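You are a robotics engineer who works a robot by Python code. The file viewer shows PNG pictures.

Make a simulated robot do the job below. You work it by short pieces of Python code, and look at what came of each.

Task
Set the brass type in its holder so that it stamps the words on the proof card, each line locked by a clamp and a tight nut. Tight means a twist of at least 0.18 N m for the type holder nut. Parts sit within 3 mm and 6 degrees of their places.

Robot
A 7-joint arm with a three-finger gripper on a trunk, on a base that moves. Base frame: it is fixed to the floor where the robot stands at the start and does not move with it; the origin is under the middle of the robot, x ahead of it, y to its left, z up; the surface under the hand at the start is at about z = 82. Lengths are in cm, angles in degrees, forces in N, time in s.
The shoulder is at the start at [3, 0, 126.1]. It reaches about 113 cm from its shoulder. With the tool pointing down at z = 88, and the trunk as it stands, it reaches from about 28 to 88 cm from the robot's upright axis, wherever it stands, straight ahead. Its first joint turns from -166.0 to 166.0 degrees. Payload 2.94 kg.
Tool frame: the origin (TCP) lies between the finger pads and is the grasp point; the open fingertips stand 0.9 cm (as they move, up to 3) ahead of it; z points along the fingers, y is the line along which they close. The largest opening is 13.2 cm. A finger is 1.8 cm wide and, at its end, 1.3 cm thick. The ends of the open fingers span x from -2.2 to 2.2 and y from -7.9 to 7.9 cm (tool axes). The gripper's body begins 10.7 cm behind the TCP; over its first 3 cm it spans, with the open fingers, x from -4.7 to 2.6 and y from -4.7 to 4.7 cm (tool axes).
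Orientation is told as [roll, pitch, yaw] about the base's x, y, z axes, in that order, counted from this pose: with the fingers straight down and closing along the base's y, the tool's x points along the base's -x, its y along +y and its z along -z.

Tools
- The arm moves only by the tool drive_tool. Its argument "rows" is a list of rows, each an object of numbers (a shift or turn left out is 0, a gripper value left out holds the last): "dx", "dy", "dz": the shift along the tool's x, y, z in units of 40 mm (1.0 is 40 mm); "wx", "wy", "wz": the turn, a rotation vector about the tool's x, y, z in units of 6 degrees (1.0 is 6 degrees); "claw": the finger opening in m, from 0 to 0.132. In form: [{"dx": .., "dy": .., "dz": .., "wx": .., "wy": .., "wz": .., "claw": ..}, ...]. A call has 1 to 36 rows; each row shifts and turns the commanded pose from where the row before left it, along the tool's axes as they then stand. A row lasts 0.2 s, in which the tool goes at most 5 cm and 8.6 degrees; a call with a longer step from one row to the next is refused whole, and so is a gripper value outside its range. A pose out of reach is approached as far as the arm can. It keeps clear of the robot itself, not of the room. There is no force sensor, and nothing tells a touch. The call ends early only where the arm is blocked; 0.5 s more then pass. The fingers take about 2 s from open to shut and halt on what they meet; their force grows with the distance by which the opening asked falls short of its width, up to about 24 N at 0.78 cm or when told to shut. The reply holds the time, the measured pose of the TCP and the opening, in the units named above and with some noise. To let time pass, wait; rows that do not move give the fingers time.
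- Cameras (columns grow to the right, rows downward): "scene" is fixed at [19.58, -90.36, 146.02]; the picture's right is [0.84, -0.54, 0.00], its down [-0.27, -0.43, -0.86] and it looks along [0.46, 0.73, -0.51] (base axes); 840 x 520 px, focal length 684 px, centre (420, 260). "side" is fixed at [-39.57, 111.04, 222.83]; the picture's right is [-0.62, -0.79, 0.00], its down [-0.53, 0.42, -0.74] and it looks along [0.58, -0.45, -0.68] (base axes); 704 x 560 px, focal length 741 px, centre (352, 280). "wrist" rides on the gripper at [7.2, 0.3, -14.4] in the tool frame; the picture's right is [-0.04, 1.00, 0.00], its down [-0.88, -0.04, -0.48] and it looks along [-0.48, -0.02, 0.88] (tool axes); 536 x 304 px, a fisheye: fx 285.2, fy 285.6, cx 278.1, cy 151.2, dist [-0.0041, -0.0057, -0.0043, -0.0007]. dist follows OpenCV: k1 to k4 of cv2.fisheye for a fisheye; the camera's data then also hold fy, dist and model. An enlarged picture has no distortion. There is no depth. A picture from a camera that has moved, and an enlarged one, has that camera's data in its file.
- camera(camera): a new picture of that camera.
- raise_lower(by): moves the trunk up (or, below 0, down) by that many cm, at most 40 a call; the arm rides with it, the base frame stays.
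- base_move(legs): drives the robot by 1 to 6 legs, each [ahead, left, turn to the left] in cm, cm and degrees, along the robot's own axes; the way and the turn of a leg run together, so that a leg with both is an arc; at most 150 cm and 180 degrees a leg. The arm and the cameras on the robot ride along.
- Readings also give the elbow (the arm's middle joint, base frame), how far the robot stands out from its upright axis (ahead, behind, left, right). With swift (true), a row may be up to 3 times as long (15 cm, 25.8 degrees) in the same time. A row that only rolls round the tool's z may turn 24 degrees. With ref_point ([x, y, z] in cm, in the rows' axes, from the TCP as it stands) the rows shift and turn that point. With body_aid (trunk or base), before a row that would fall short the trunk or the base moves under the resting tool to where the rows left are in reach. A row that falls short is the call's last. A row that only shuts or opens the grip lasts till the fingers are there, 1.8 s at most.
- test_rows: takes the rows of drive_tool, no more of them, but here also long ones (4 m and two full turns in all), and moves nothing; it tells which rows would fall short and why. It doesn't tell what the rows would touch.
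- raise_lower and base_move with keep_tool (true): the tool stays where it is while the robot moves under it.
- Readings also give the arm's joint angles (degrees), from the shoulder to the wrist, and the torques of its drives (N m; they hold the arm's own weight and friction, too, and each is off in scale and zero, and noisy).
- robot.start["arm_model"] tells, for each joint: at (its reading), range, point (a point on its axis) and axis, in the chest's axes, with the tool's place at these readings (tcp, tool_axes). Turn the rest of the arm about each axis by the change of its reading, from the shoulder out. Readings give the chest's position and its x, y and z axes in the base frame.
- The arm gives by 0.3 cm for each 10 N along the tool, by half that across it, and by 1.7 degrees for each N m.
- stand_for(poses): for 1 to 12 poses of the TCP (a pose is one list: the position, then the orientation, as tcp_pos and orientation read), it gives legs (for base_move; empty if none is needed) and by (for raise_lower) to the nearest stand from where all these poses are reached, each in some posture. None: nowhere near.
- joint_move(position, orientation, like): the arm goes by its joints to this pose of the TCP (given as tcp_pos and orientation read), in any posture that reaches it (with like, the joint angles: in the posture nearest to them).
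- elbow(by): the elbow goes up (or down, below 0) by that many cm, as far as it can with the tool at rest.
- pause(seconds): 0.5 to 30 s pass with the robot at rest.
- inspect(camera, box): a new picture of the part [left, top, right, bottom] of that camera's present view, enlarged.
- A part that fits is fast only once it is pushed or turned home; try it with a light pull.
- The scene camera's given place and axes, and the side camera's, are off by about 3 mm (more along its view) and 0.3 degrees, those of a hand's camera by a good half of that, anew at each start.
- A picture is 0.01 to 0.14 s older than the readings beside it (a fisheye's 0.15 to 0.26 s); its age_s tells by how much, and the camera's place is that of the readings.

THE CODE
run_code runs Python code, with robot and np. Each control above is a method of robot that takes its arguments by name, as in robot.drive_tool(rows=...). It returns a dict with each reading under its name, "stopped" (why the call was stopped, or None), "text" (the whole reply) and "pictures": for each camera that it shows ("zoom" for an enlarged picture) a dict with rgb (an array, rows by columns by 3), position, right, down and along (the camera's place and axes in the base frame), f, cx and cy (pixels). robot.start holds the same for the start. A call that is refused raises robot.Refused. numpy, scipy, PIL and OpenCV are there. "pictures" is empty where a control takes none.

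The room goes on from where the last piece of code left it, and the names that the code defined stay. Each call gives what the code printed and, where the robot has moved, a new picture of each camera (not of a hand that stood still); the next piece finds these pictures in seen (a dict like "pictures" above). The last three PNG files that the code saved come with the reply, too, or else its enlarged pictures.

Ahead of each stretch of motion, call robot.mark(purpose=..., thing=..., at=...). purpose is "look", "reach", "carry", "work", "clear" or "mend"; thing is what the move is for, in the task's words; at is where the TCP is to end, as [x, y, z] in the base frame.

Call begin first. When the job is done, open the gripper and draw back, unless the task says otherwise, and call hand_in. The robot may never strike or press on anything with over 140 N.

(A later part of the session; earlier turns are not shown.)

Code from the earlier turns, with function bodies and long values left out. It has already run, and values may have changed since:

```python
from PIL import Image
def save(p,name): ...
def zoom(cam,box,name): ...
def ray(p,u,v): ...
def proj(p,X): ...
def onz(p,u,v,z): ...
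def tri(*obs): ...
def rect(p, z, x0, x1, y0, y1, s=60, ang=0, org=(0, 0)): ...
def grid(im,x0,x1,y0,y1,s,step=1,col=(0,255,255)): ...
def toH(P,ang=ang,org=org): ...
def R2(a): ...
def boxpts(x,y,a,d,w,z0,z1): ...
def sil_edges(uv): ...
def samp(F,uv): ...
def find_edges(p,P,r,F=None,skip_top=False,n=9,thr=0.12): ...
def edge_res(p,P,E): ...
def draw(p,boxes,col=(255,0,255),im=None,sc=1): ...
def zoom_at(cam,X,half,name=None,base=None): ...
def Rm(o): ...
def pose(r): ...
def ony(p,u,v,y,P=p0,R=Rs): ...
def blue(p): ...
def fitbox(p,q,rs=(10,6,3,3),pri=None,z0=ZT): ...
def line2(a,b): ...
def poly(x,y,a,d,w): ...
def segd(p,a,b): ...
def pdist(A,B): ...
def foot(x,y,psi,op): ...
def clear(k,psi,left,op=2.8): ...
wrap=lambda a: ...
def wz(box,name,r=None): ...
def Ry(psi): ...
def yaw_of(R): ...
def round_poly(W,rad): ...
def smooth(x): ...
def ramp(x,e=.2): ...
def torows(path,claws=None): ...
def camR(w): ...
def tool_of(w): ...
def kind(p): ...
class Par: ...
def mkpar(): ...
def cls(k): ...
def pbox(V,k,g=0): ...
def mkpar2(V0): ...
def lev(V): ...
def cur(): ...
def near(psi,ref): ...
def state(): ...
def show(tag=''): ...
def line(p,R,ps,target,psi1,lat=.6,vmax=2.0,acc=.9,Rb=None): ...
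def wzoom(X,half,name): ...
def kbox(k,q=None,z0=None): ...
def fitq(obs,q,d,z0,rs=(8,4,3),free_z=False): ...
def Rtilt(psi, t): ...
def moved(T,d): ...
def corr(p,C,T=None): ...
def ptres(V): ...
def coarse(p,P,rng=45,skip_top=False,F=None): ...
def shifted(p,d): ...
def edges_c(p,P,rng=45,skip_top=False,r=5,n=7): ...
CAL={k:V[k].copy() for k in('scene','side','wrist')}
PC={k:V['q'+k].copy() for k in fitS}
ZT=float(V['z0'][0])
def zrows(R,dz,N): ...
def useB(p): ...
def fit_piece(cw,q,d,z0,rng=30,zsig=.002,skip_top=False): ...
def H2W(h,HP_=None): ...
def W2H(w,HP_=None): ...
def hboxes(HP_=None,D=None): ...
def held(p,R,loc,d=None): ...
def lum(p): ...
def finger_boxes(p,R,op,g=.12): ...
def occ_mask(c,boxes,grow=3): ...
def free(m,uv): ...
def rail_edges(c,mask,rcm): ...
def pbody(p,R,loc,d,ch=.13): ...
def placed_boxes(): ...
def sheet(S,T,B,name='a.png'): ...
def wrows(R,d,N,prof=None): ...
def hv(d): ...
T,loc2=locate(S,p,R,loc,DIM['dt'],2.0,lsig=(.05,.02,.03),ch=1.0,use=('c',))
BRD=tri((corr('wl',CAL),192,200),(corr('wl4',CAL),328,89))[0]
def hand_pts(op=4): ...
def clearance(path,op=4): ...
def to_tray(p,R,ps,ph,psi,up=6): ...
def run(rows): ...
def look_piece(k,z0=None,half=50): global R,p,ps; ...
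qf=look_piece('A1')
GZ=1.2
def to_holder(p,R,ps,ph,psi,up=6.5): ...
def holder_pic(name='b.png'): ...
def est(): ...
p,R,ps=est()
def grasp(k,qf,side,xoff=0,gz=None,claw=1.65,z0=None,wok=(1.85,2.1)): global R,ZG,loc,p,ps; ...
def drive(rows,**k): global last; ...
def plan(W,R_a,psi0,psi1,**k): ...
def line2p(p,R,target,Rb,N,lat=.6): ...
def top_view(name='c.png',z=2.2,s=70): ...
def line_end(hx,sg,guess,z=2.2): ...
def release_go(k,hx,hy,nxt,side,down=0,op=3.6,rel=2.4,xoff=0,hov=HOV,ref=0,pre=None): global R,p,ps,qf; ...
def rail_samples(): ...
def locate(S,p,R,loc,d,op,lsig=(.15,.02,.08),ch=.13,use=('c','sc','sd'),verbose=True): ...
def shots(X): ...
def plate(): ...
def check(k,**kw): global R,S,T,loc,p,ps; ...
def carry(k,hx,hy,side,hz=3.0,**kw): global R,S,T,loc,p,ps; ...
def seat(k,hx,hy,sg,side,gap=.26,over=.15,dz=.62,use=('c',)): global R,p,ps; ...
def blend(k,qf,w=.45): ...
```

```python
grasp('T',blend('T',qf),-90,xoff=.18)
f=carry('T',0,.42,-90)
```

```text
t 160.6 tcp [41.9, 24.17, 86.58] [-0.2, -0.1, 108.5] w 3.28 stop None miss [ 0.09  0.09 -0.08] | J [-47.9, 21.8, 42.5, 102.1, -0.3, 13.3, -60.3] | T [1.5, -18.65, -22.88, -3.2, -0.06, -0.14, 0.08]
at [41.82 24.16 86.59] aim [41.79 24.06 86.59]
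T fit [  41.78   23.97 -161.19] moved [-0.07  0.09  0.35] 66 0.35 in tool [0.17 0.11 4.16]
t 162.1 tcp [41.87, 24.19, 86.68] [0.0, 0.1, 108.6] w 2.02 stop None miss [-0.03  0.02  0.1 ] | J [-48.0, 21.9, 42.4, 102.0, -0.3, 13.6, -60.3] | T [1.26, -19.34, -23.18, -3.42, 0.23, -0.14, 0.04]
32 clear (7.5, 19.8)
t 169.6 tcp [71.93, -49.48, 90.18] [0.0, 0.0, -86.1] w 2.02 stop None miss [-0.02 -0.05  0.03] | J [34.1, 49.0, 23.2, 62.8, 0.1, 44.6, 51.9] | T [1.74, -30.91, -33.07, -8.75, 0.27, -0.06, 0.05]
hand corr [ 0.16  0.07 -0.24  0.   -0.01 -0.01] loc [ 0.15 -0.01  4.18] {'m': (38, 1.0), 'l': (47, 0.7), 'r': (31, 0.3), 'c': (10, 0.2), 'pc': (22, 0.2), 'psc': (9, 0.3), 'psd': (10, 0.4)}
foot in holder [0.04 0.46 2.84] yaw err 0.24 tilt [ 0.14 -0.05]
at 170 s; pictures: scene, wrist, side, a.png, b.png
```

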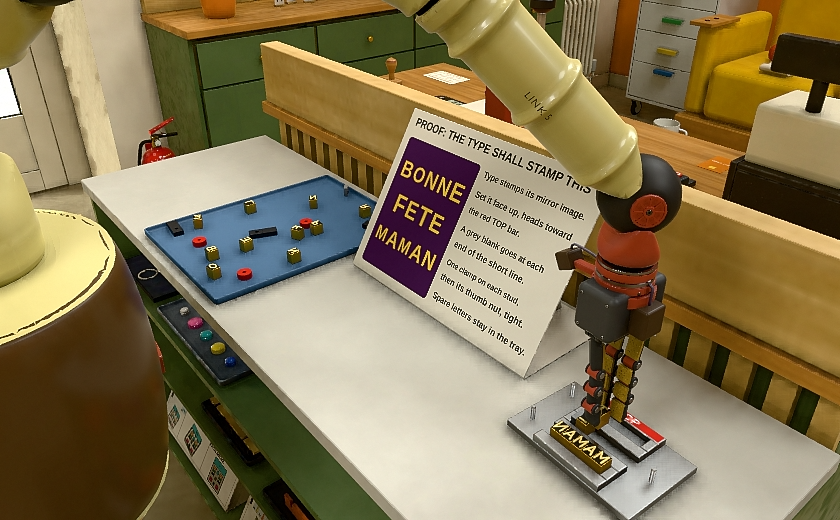

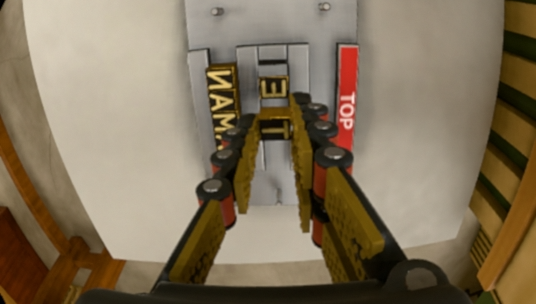

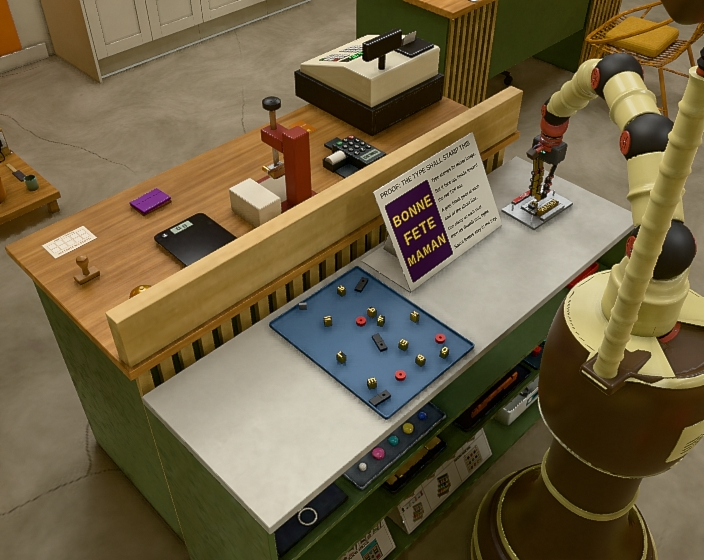

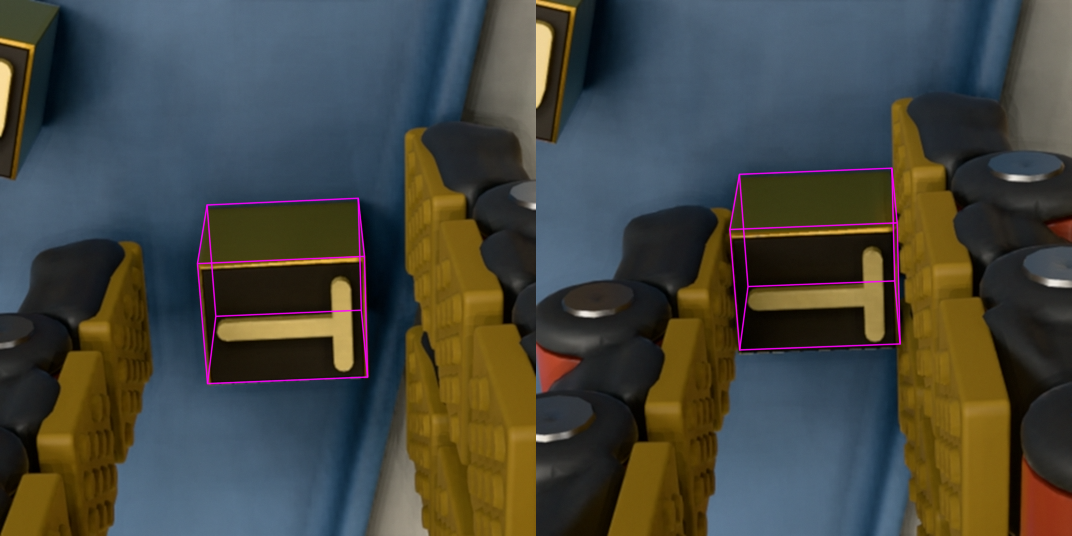

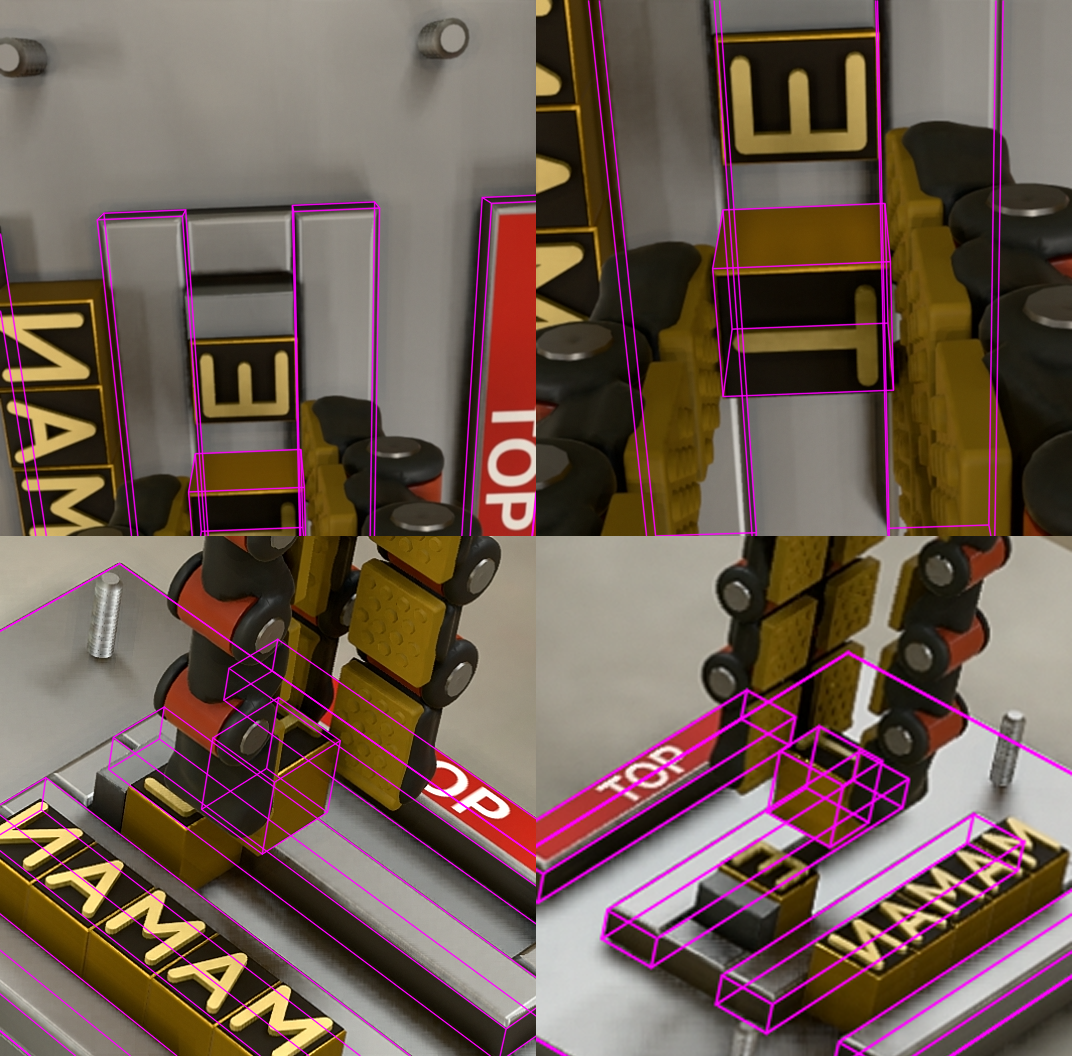

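```python
f=seat('T',0,.85,1,-90,gap=.45,over=-.02)
```

```text
way down: pictures 2.70 readings 2.95
t 171.6 tcp [71.96, -48.97, 87.28] [0.0, 0.0, -86.1] w 2.02 stop None miss [ 0.08  0.14 -0.06] | J [33.9, 51.3, 23.7, 61.8, 0.1, 42.8, 52.2] | T [0.69, -28.34, -29.5, -7.3, 0.36, 0.19, 0.04]
hand corr [ 0.02  0.03 -0.06  0.01 -0.01  0.01] loc [ 0.13 -0.01  4.18] {'m': (35, 0.4), 'l': (52, 0.8), 'r': (32, 0.3), 'c': (5, 0.6), 'pc': (9, 0.0)}
foot in holder [-0.01  0.79  0.1 ] yaw err 0.28 tilt [0.06 0.01]
at 172 s; pictures: scene, wrist, side, b.png
```

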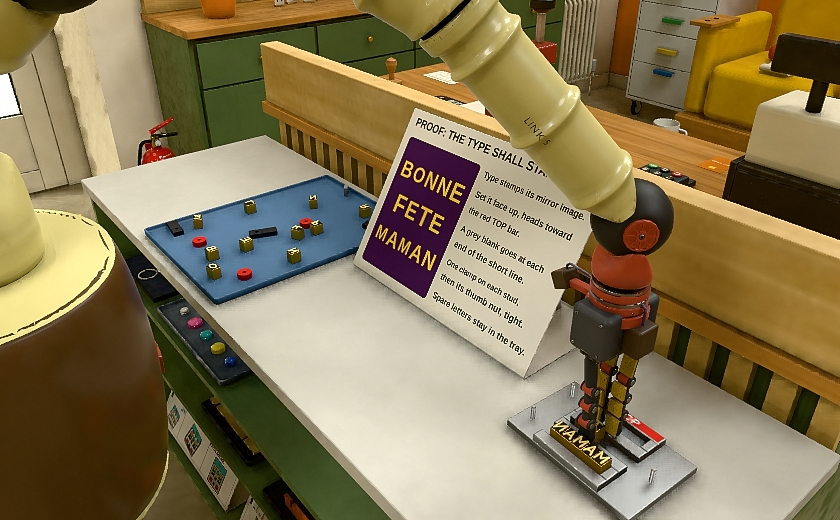

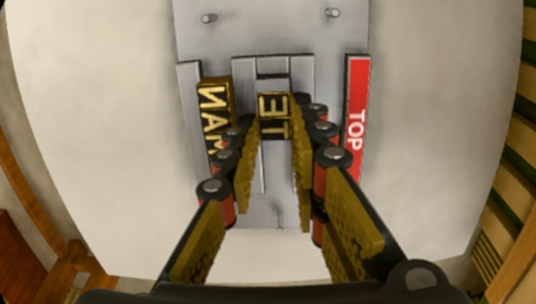

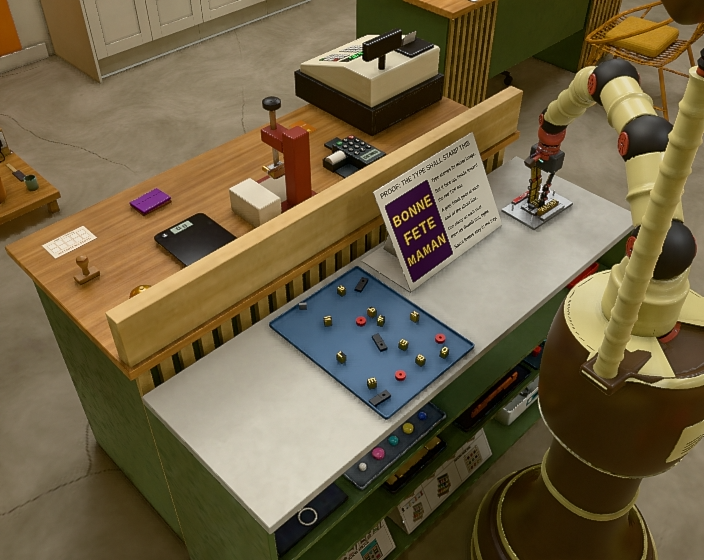

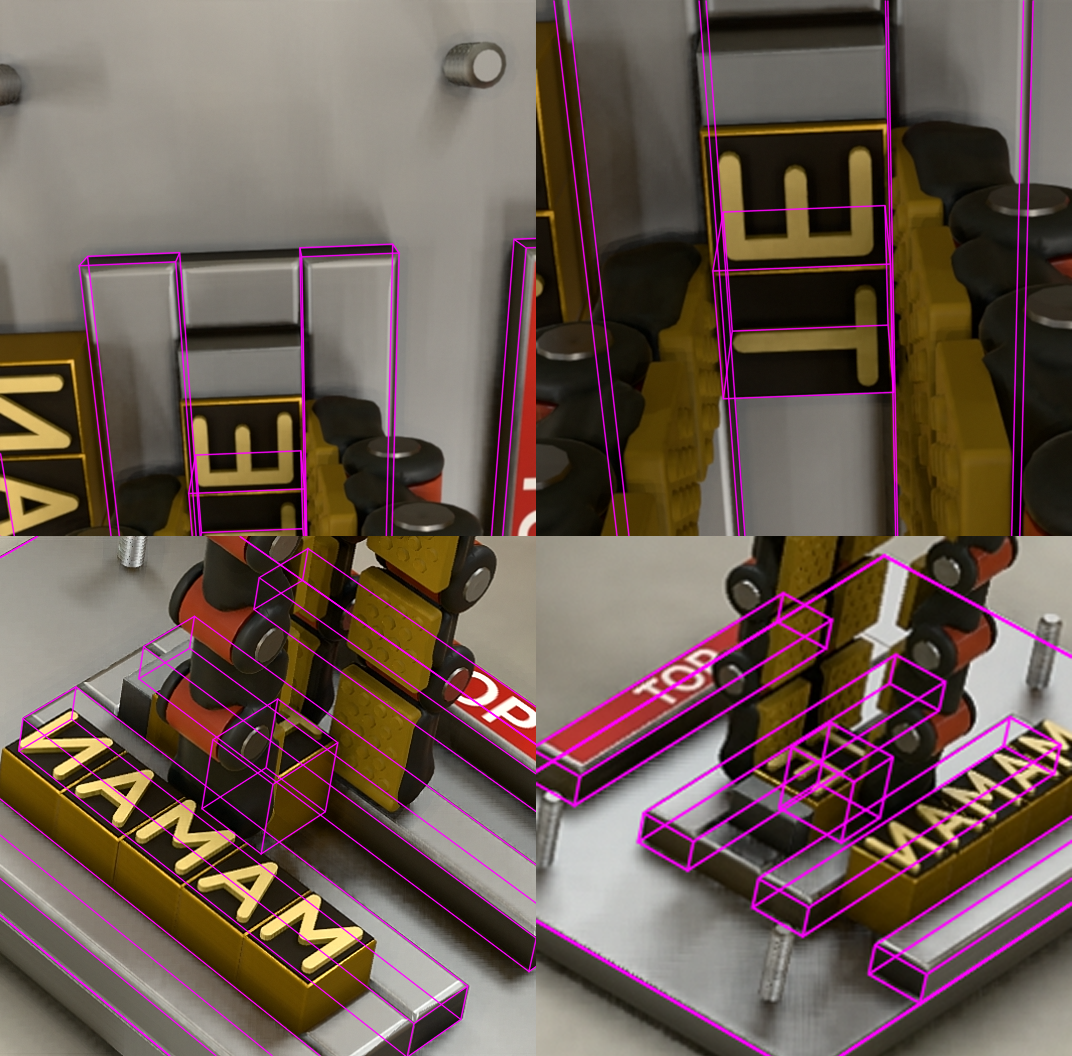

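```python
release_go('T',0,.85,'E1',-90,op=3.6,rel=2.36,xoff=.18,ref=-80)
```

```text
t 172.5 tcp [71.95, -49.06, 87.1] [0.0, 0.1, -86.1] w 2.35 stop None miss [-0.01 -0.09 -0.18] | J [33.9, 51.4, 23.8, 61.8, 0.1, 42.8, 52.1] | T [0.99, -31.21, -31.35, -8.75, -0.11, -0.12, 0.1]
23 clear (4.7, 19.6)
t 178.1 tcp [53.06, 21.86, 89.19] [-0.1, -0.1, -75.1] w 3.56 stop None miss [-0.02 -0.26  0.14] | J [-36.9, 24.2, 39.3, 93.6, 0.1, 22.8, 111.9] | T [1.34, -21.73, -25.94, -4.88, 0.12, -0.3, 0.08]
[53.1  21.92 89.19] [53.03 22.09 89.09] -75.03170970810446 [-0.07 -0.14]
E1 fit [52.91 22.07 15.05] moved [-0.07 -0.2   0.19] 66 0.33 in tool [ 0.21 -0.13  6.76]
at 178 s; pictures: scene, wrist, side, a.png, b.png
```

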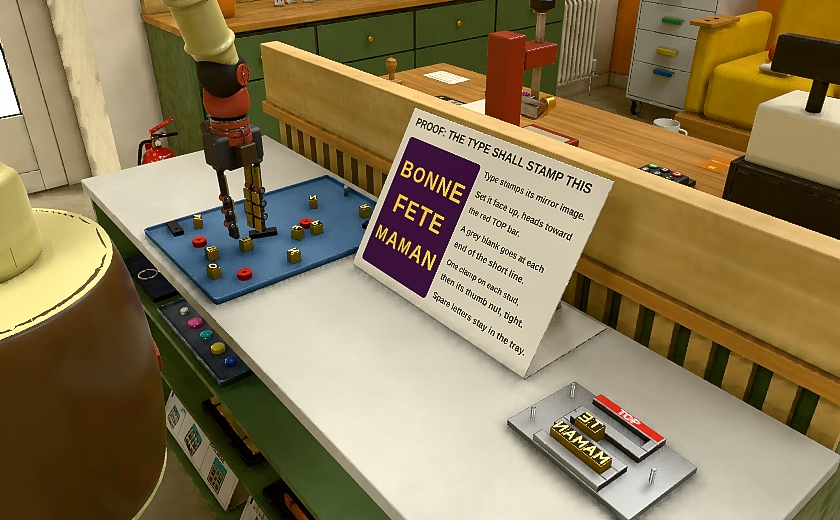

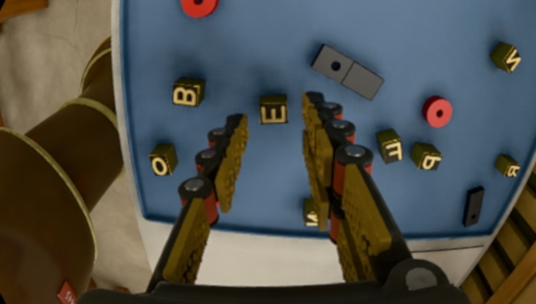

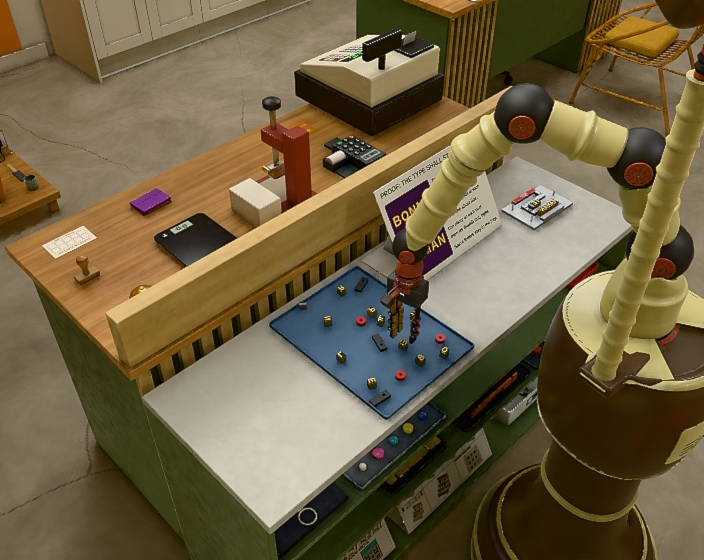

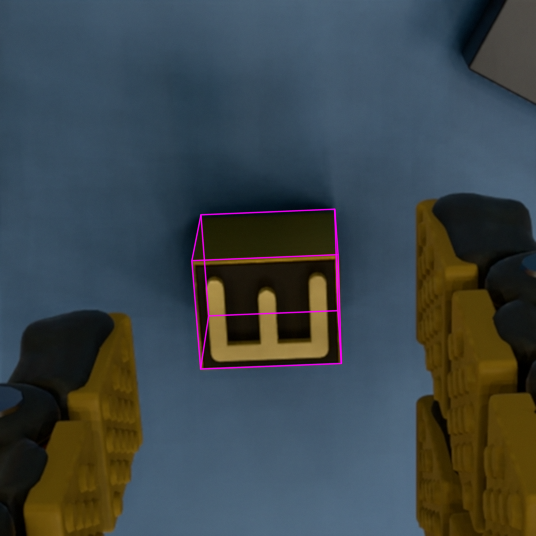

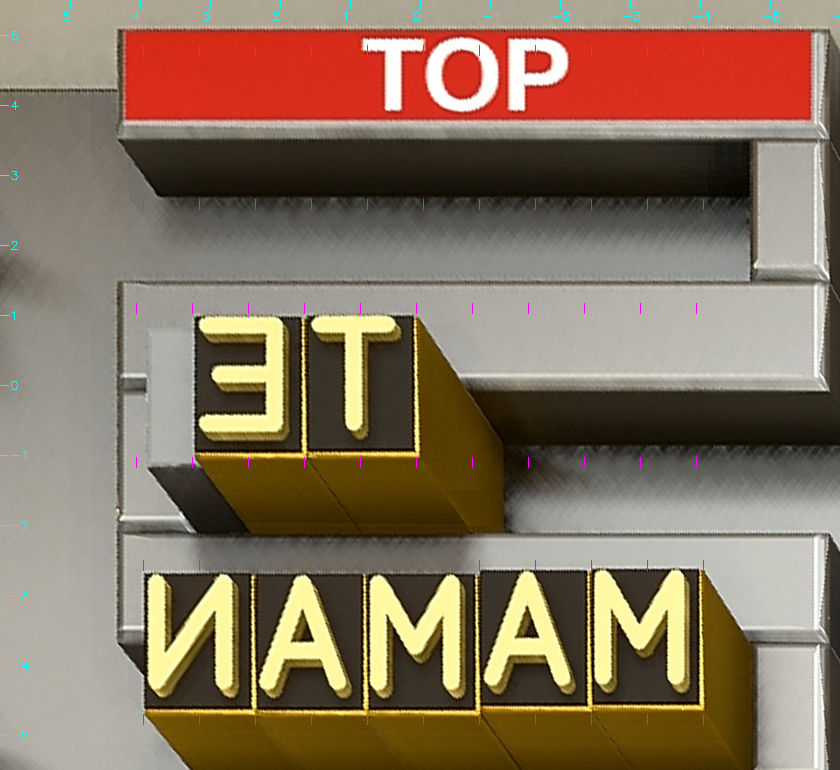

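```python
grasp('E1',blend('E1',qf),-90,xoff=.18)
f=carry('E1',0,-.75-.32,-90)
```

```text
t 179.5 tcp [53.01, 22.18, 86.62] [-0.2, -0.1, -75.1] w 3.56 stop None miss [0.05 0.23 0.03] | J [-37.1, 27.0, 40.2, 92.0, 0.0, 20.7, 112.2] | T [0.17, -22.59, -25.56, -4.59, 0.16, -0.31, 0.09]
at [52.97 22.18 86.6 ] aim [53.   22.01 86.59]
E1 fit [52.81 22.45 15.2 ] moved [-0.14  0.27  0.15] 66 0.23 in tool [ 0.31 -0.07  4.17]
t 180.2 tcp [53.02, 22.12, 86.59] [-0.2, -0.1, -75.1] w 2.0 stop None miss [ 0.01 -0.06 -0.03] | J [-37.1, 27.0, 40.2, 91.9, 0.0, 20.9, 112.2] | T [0.35, -22.33, -25.57, -4.33, 0.11, -0.12, 0.11]
24 clear (6.1, 19.9)
t 186.1 tcp [71.85, -51.1, 90.12] [-0.2, 0.0, -86.0] w 2.0 stop None miss [-0.11  0.03  0.04] | J [35.2, 49.8, 23.7, 60.1, -0.1, 46.1, 51.0] | T [1.68, -30.78, -33.16, -9.05, 0.19, -0.11, 0.12]
hand corr [ 0.13 -0.   -0.16  0.   -0.03 -0.01] loc [ 0.25 -0.01  4.18] {'m': (45, 0.3), 'l': (44, 0.5), 'r': (33, 0.3), 'c': (9, 0.1), 'pc': (24, 0.2), 'psc': (13, 0.2), 'psd': (14, 1.2)}
foot in holder [-0.16 -1.16  2.87] yaw err 0.29 tilt [-0.08 -0.05]
at 186 s; pictures: scene, wrist, side, a.png, b.png
```

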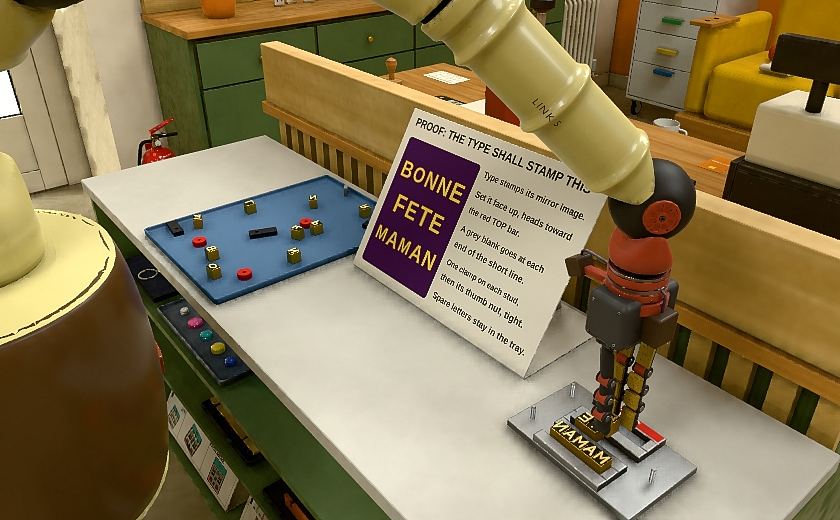

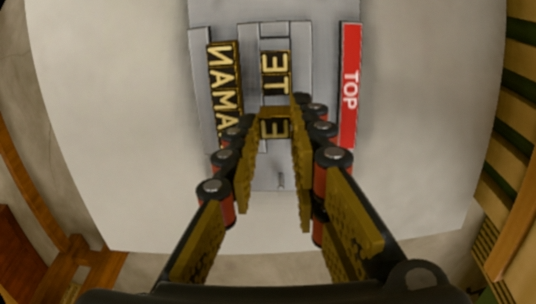

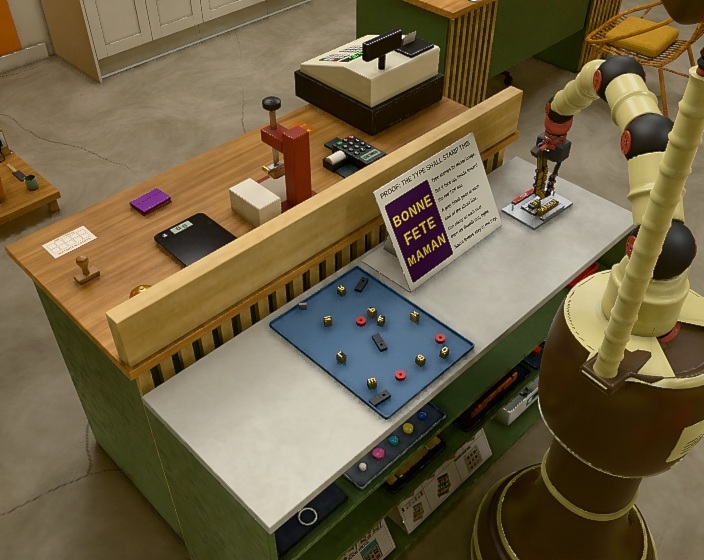

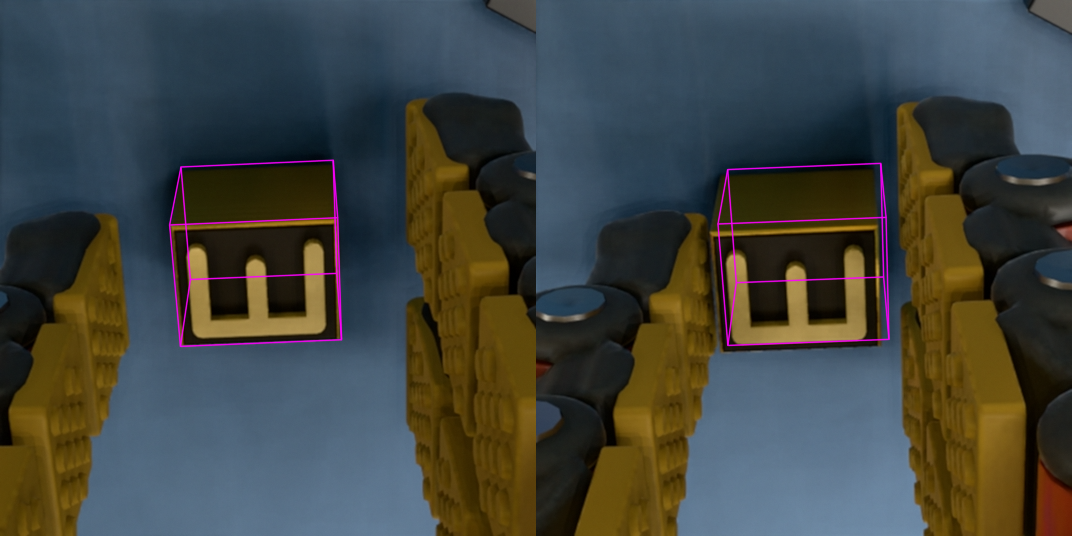

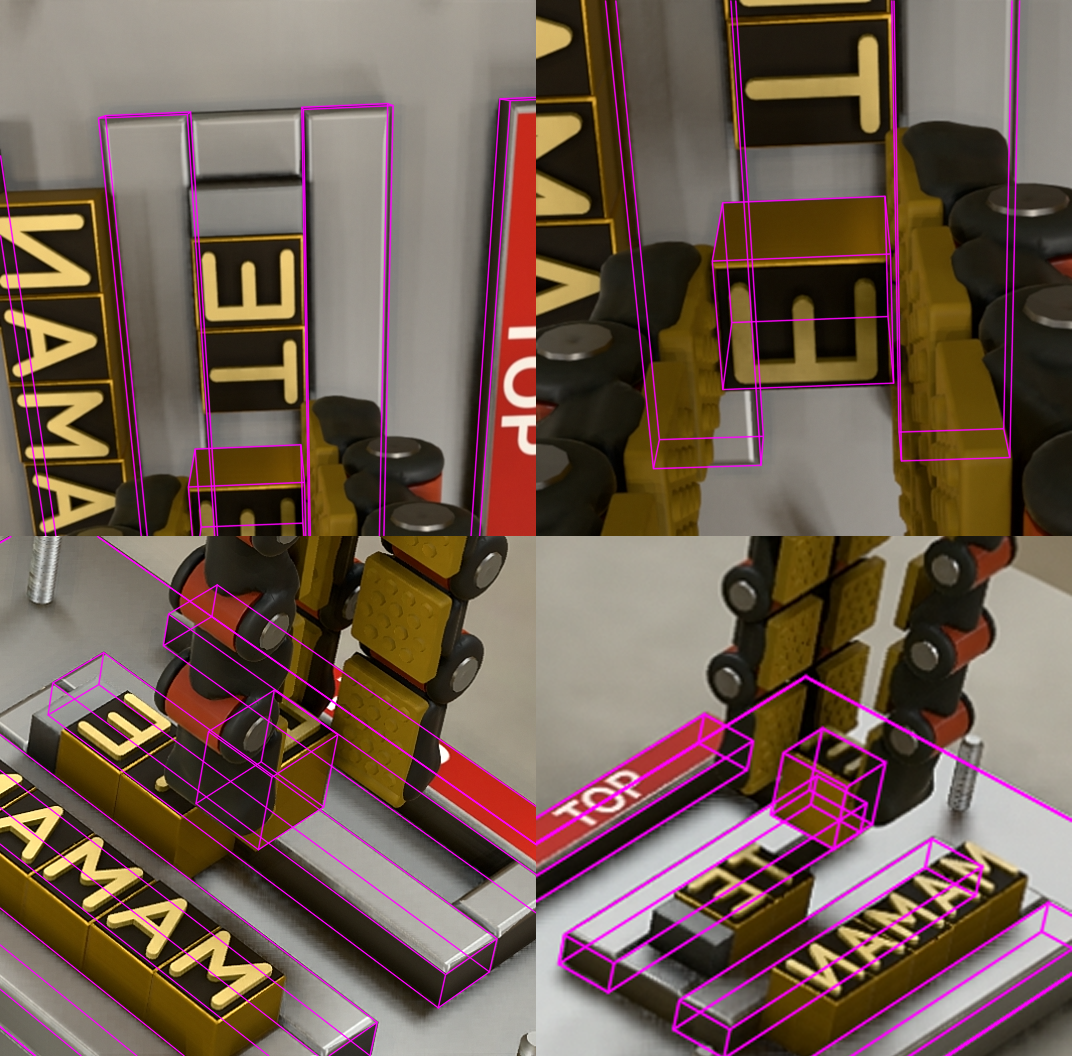

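```python
def seated(f,hx,hy): 
    ok=abs(f[0]-hx)<.14 and abs(f[1]-hy)<.25 and f[2]<.33
    assert ok,'not seated'
    import shutil; shutil.copy('b.png','c.png')
f=seat('E1',0,-.75,1,-90,gap=.33,over=0); seated(f,0,-.75)
release_go('E1',0,-.75,'F',-90,op=3.3,rel=2.36,xoff=.15,ref=30)
```

```text
way down: pictures 2.73 readings 2.90
t 188.1 tcp [72.03, -50.8, 87.41] [0.1, -0.1, -86.2] w 2.0 stop None miss [ 0.05 -0.11  0.11] | J [34.9, 52.1, 24.2, 59.0, -0.2, 44.2, 51.4] | T [0.1, -30.3, -30.78, -7.22, 0.34, 0.6, 0.12]
hand corr [ 0.04  0.17 -0.16  0.   -0.01  0.03] loc [ 0.22 -0.01  4.17] {'m': (40, 0.3), 'l': (45, 0.7), 'r': (31, 0.4), 'c': (3, 0.2), 'pc': (10, 0.2)}
foot in holder [-0.02 -0.74  0.15] yaw err 0.24 tilt [ 0.12 -0.14]
t 189.1 tcp [72.04, -50.58, 87.36] [-0.1, -0.2, -86.1] w 2.36 stop None miss [ 0.01  0.22 -0.05] | J [34.8, 52.1, 24.2, 59.0, -0.2, 44.3, 51.5] | T [1.13, -30.56, -32.85, -8.45, 0.29, -0.12, 0.03]
23 clear (4.6, 19.6)
t 194.6 tcp [62.94, 21.36, 89.11] [-0.1, -0.3, 29.6] w 3.28 stop None miss [-0.13 -0.08  0.01] | J [-30.7, 32.4, 34.4, 82.9, -0.2, 29.7, 1.2] | T [0.35, -25.29, -28.39, -5.7, 0.15, -0.29, 0.11]
[62.9  21.36 89.16] [63.11 21.42 89.09] 29.617667663287612 [0.26 0.06]
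F fit [ 62.8   21.2  119.09] moved [-0.18 -0.14 -0.88] 63 0.59 in tool [ 0.19 -0.08  6.73]
at 195 s; pictures: scene, wrist, side, c.png, a.png, b.png
```

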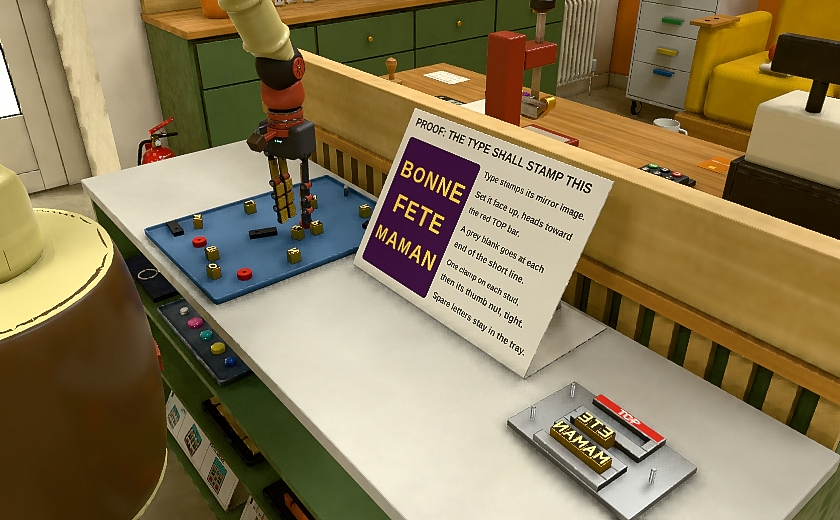

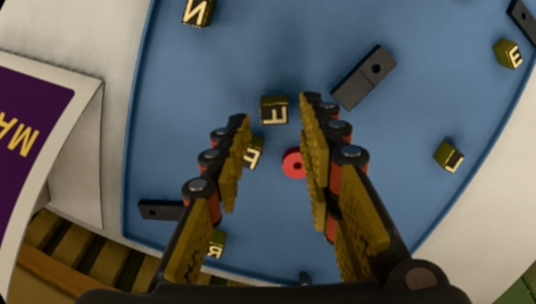

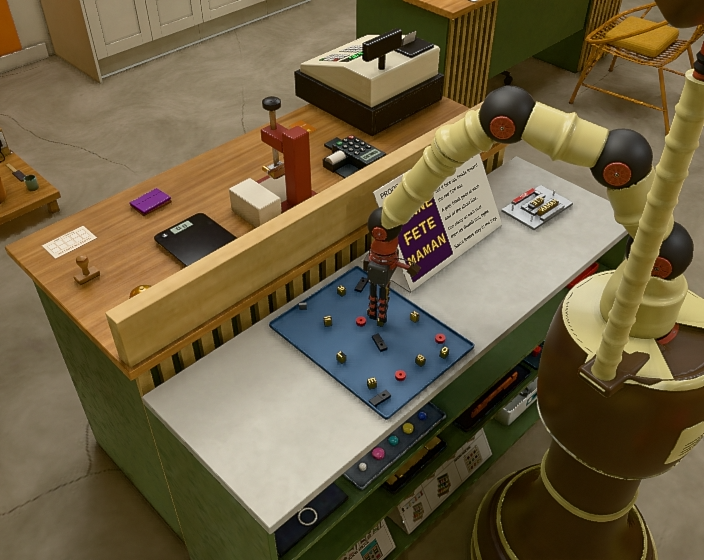

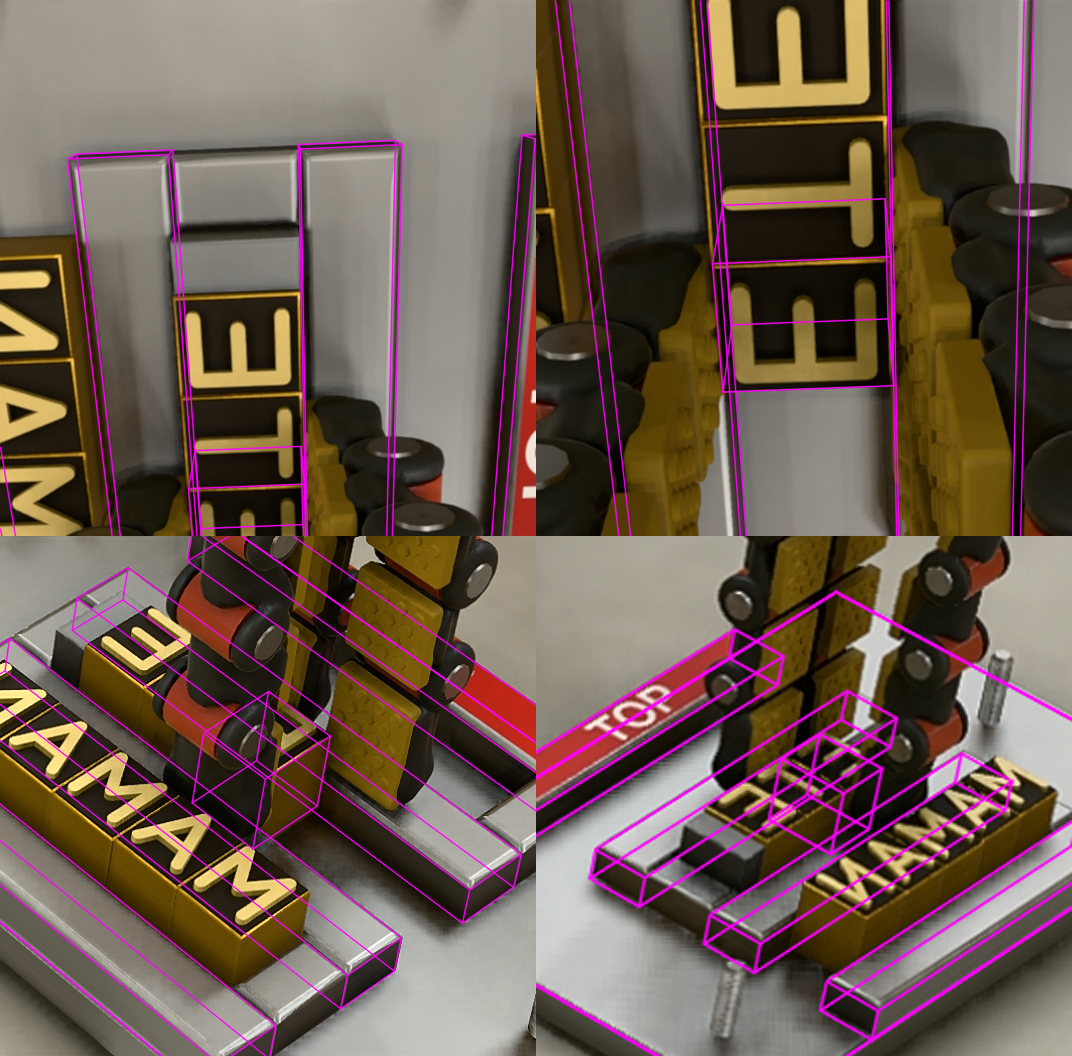

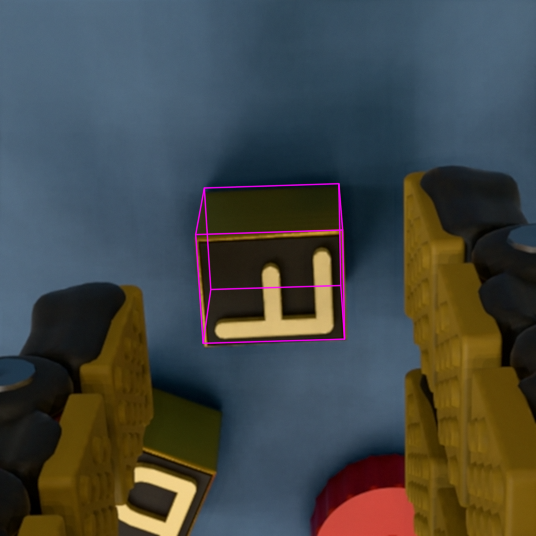

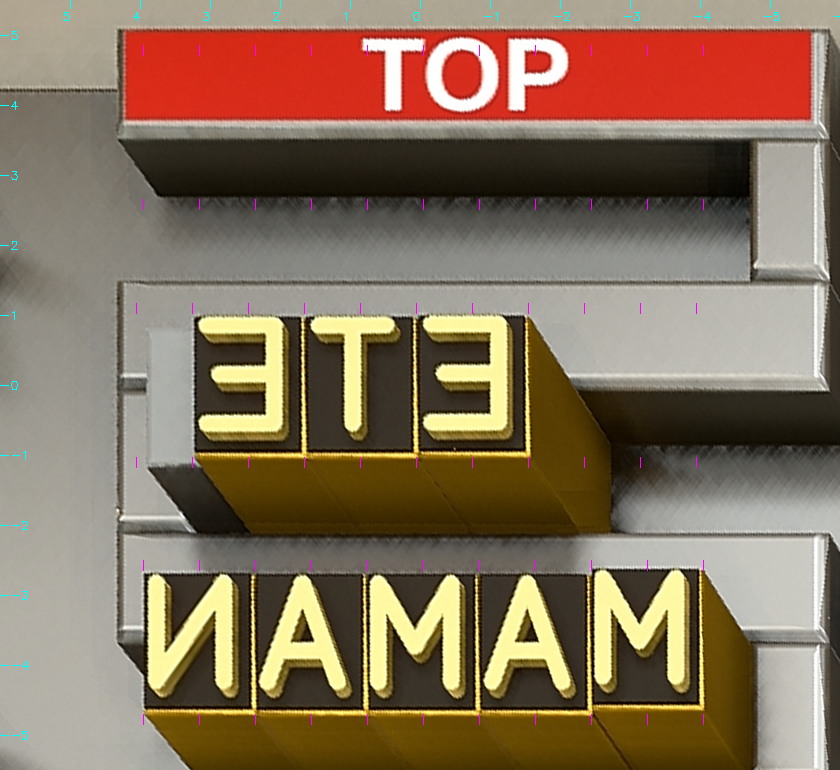

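```python
grasp('F',blend('F',qf),-90,xoff=.15)
f=carry('F',0,-2.35-.32,-90)
```

```text
t 196.0 tcp [63.25, 21.31, 86.52] [0.0, -0.1, 29.2] w 3.28 stop None miss [ 0.18 -0.04 -0.02] | J [-30.6, 35.3, 34.9, 81.2, -0.3, 28.2, 1.7] | T [0.44, -26.08, -27.12, -6.44, 0.16, -0.4, 0.16]
at [63.21 21.29 86.56] aim [63.03 21.35 86.59]
F fit [ 62.89  21.29 119.93] moved [-0.01  0.01  0.84] 66 0.43 in tool [0.29 0.17 4.13]
t 197.5 tcp [63.22, 21.31, 86.54] [-0.2, 0.1, 29.1] w 2.0 stop None miss [-0.03  0.    0.02] | J [-30.6, 35.3, 34.9, 81.1, -0.3, 28.4, 1.7] | T [0.71, -25.14, -27.79, -5.79, 0.08, -0.25, 0.2]
24 clear (5.8, 19.9)
t 203.3 tcp [71.81, -52.55, 90.01] [0.0, 0.0, -86.5] w 2.0 stop None miss [-0.31  0.16 -0.04] | J [36.2, 51.4, 22.8, 58.3, 0.1, 47.1, 50.2] | T [0.51, -30.84, -34.04, -9.52, 0.12, -0.12, 0.09]
hand corr [ 0.12 -0.01 -0.19 -0.01 -0.01  0.02] loc [ 0.22 -0.01  4.1 ] {'m': (52, 0.6), 'l': (43, 0.6), 'r': (34, 0.5), 'c': (5, 0.2), 'pc': (23, 0.2), 'psc': (13, 0.3), 'psd': (16, 0.5)}
foot in holder [-0.26 -2.7   2.84] yaw err -0.07 tilt [ 0.04 -0.01]
at 203 s; pictures: scene, wrist, side, a.png, b.png
```

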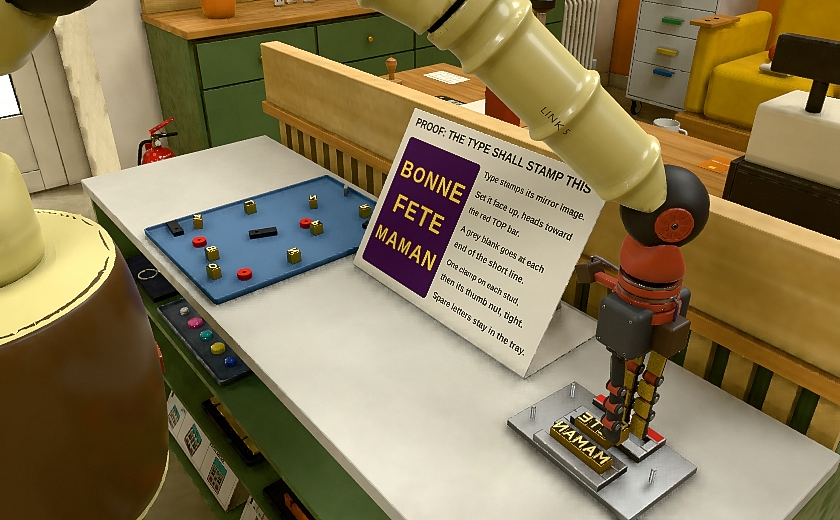

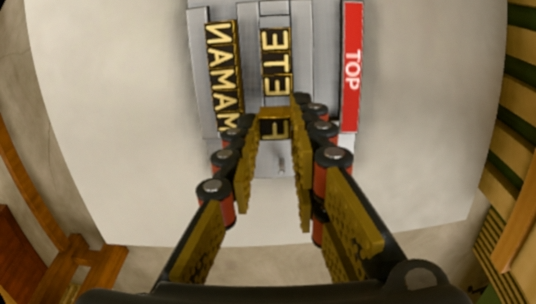

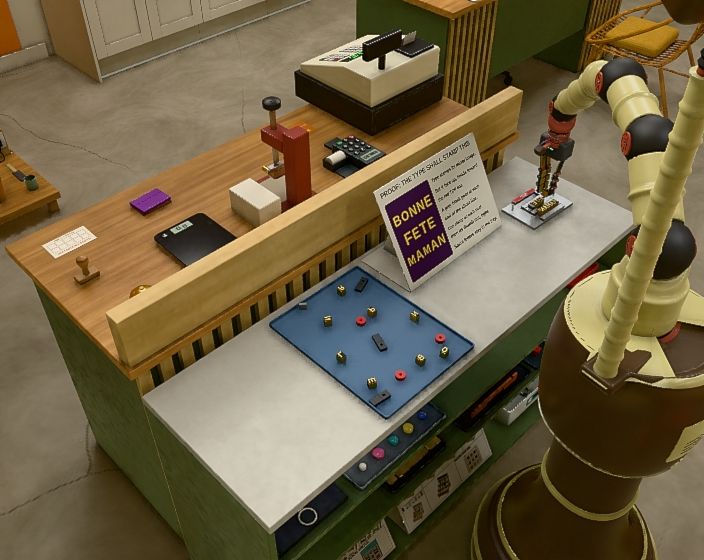

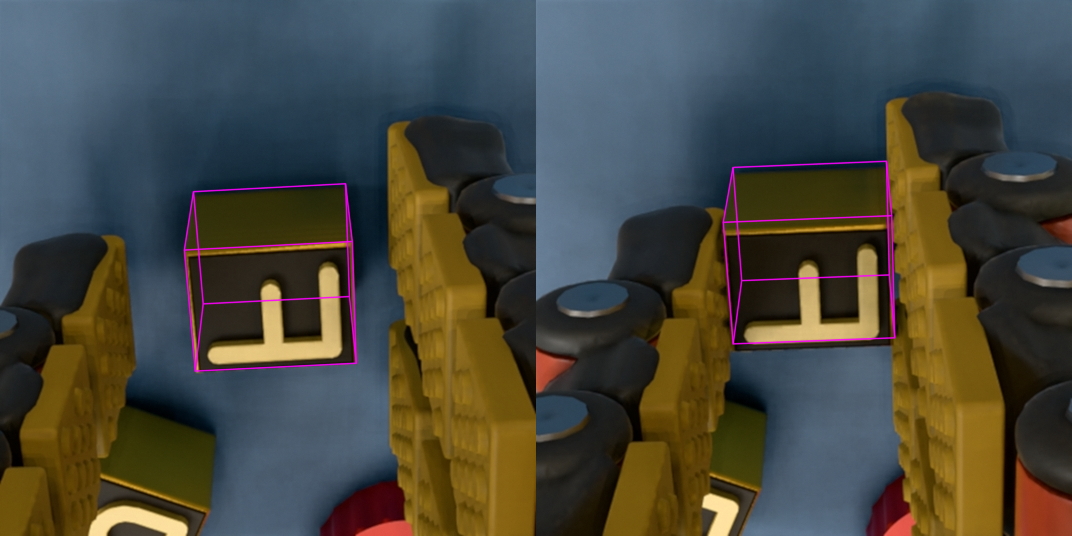

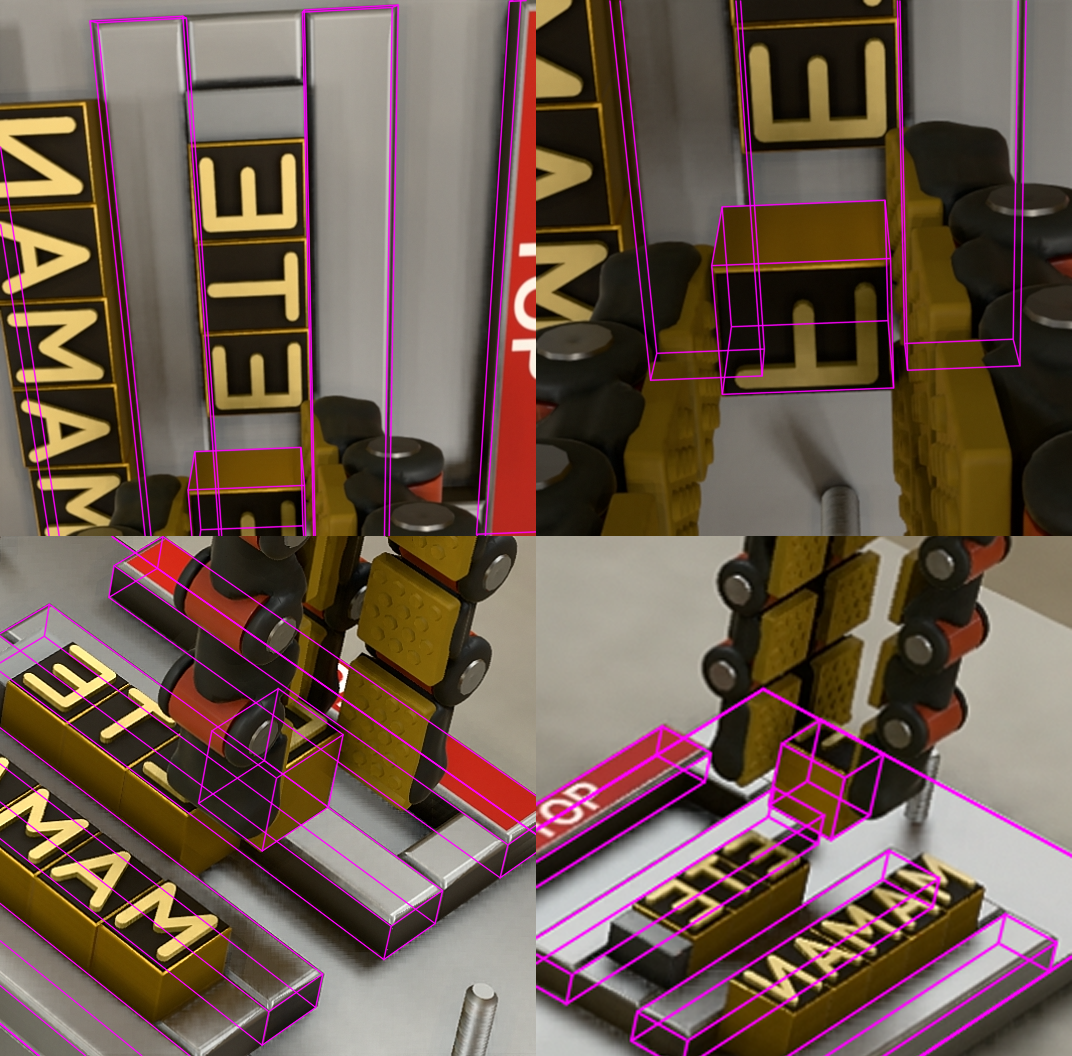

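```python
zs=zoom_at('scene',p+R@[0,0,-14],75,'gb'); c=corr(zs,CAL)
Image.fromarray(draw(c,[T[0]+boxpts(0,0,0,5.2,9.4,-10.7,-17.5)@T[1].T,T[0]+boxpts(-3.65,0,0,2.1,4.6,-11,-16)@T[1].T,T[0]+boxpts(8.3,.3,0,3.6,3,-12.6,-16.6)@T[1].T],sc=1)).save('a.png')
q=PC['b1']; Rg=Ry(q[2]-90); pg=np.array([q[0],q[1],ZT+GZ+2.96])-.65*Rg[:,0]; print(pg,clearance([(pg,Rg),(pg+[0,0,2.5],Rg),(pg+[0,0,6],Rg)]))
Rg=Ry(q[2]+90); pg=np.array([q[0],q[1],ZT+GZ+2.96])+.65*Rg[:,0]; print(pg,clearance([(pg,Rg),(pg+[0,0,2.5],Rg)]))
```

```text
[80.7  33.85 86.59] (19.6, 1.2)
[80.7  33.85 86.59] (18.7, -2.3)
at 203 s; pictures: a.png
```

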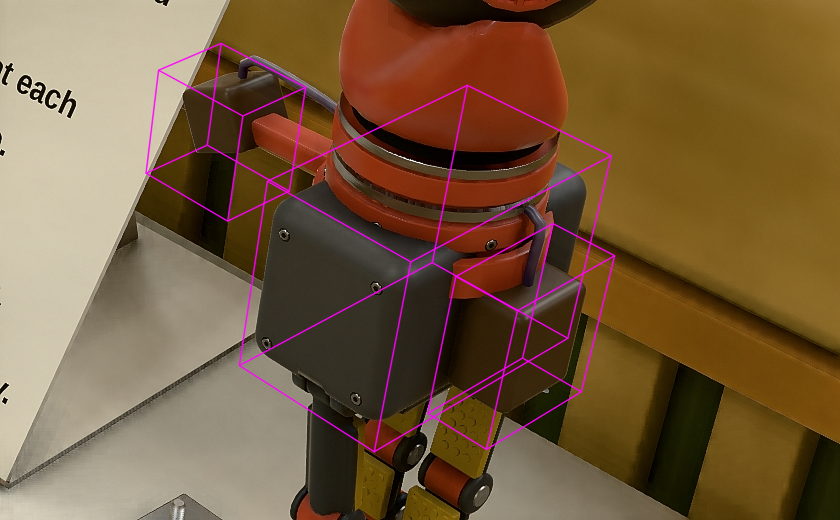

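```python
e=onz(corr('wl3',CAL),455,168,BRD[2]); print(e,np.degrees(np.arctan2(e[0]-BRD[0],BRD[1]-e[1])),'board x at y=34:',BRD[0]+(e[0]-BRD[0])*(BRD[1]-34)/(BRD[1]-e[1]))
assert BRD[0]+(e[0]-BRD[0])*(BRD[1]-34)/(BRD[1]-e[1])>86.9
f=seat('F',0.02,-2.35,1,-90,gap=.33,over=0); seated(f,0,-2.35)
release_go('F',0,-2.35,'b1',-90,op=3.4,rel=2.34,xoff=.6,ref=-30)
```

```text
[ 98.39 -66.66 105.7 ] 6.433436420431041 board x at y=34: 87.04167744604176
way down: pictures 2.70 readings 2.90
t 205.4 tcp [72.15, -52.39, 87.27] [0.0, 0.0, -86.5] w 2.0 stop None miss [ 0.08 -0.21  0.07] | J [35.9, 54.1, 23.0, 56.7, 0.1, 45.9, 50.5] | T [0.65, -31.28, -33.02, -9.22, 0.44, -0.48, 0.08]
hand corr [ 0.1   0.17 -0.15  0.   -0.01  0.04] loc [ 0.2  -0.01  4.1 ] {'m': (42, 0.3), 'l': (43, 0.8), 'r': (31, 0.4), 'c': (3, 0.1), 'pc': (9, 0.2)}
foot in holder [ 0.03 -2.35  0.11] yaw err -0.09 tilt [ 0.07 -0.02]
t 206.3 tcp [72.25, -52.38, 87.19] [-0.2, 0.1, -86.2] w 2.37 stop None miss [ 0.1   0.01 -0.08] | J [35.9, 54.2, 22.9, 56.6, 0.1, 46.0, 50.4] | T [1.54, -31.9, -31.71, -9.39, 0.29, -0.04, 0.05]
27 clear (3.5, 1.2)
t 212.6 tcp [80.48, 33.97, 89.03] [-0.2, 0.1, -34.2] w 3.37 stop None miss [-0.19  0.06 -0.03] | J [-32.0, 65.0, 15.1, 42.6, 0.1, 57.1, 66.1] | T [0.75, -34.34, -33.91, -9.69, 0.22, -0.2, 0.03]
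[80.43 34.02 89.04] [80.66 33.88 89.09] -34.16732732537221 [-0.19 -0.01]
b1 fit [80.06 34.19 56.81] moved [-0.1  -0.02  0.79] 65 0.57 in tool [ 0.38 -0.05  6.61]
at 213 s; pictures: scene, wrist, side, c.png, a.png, b.png
```

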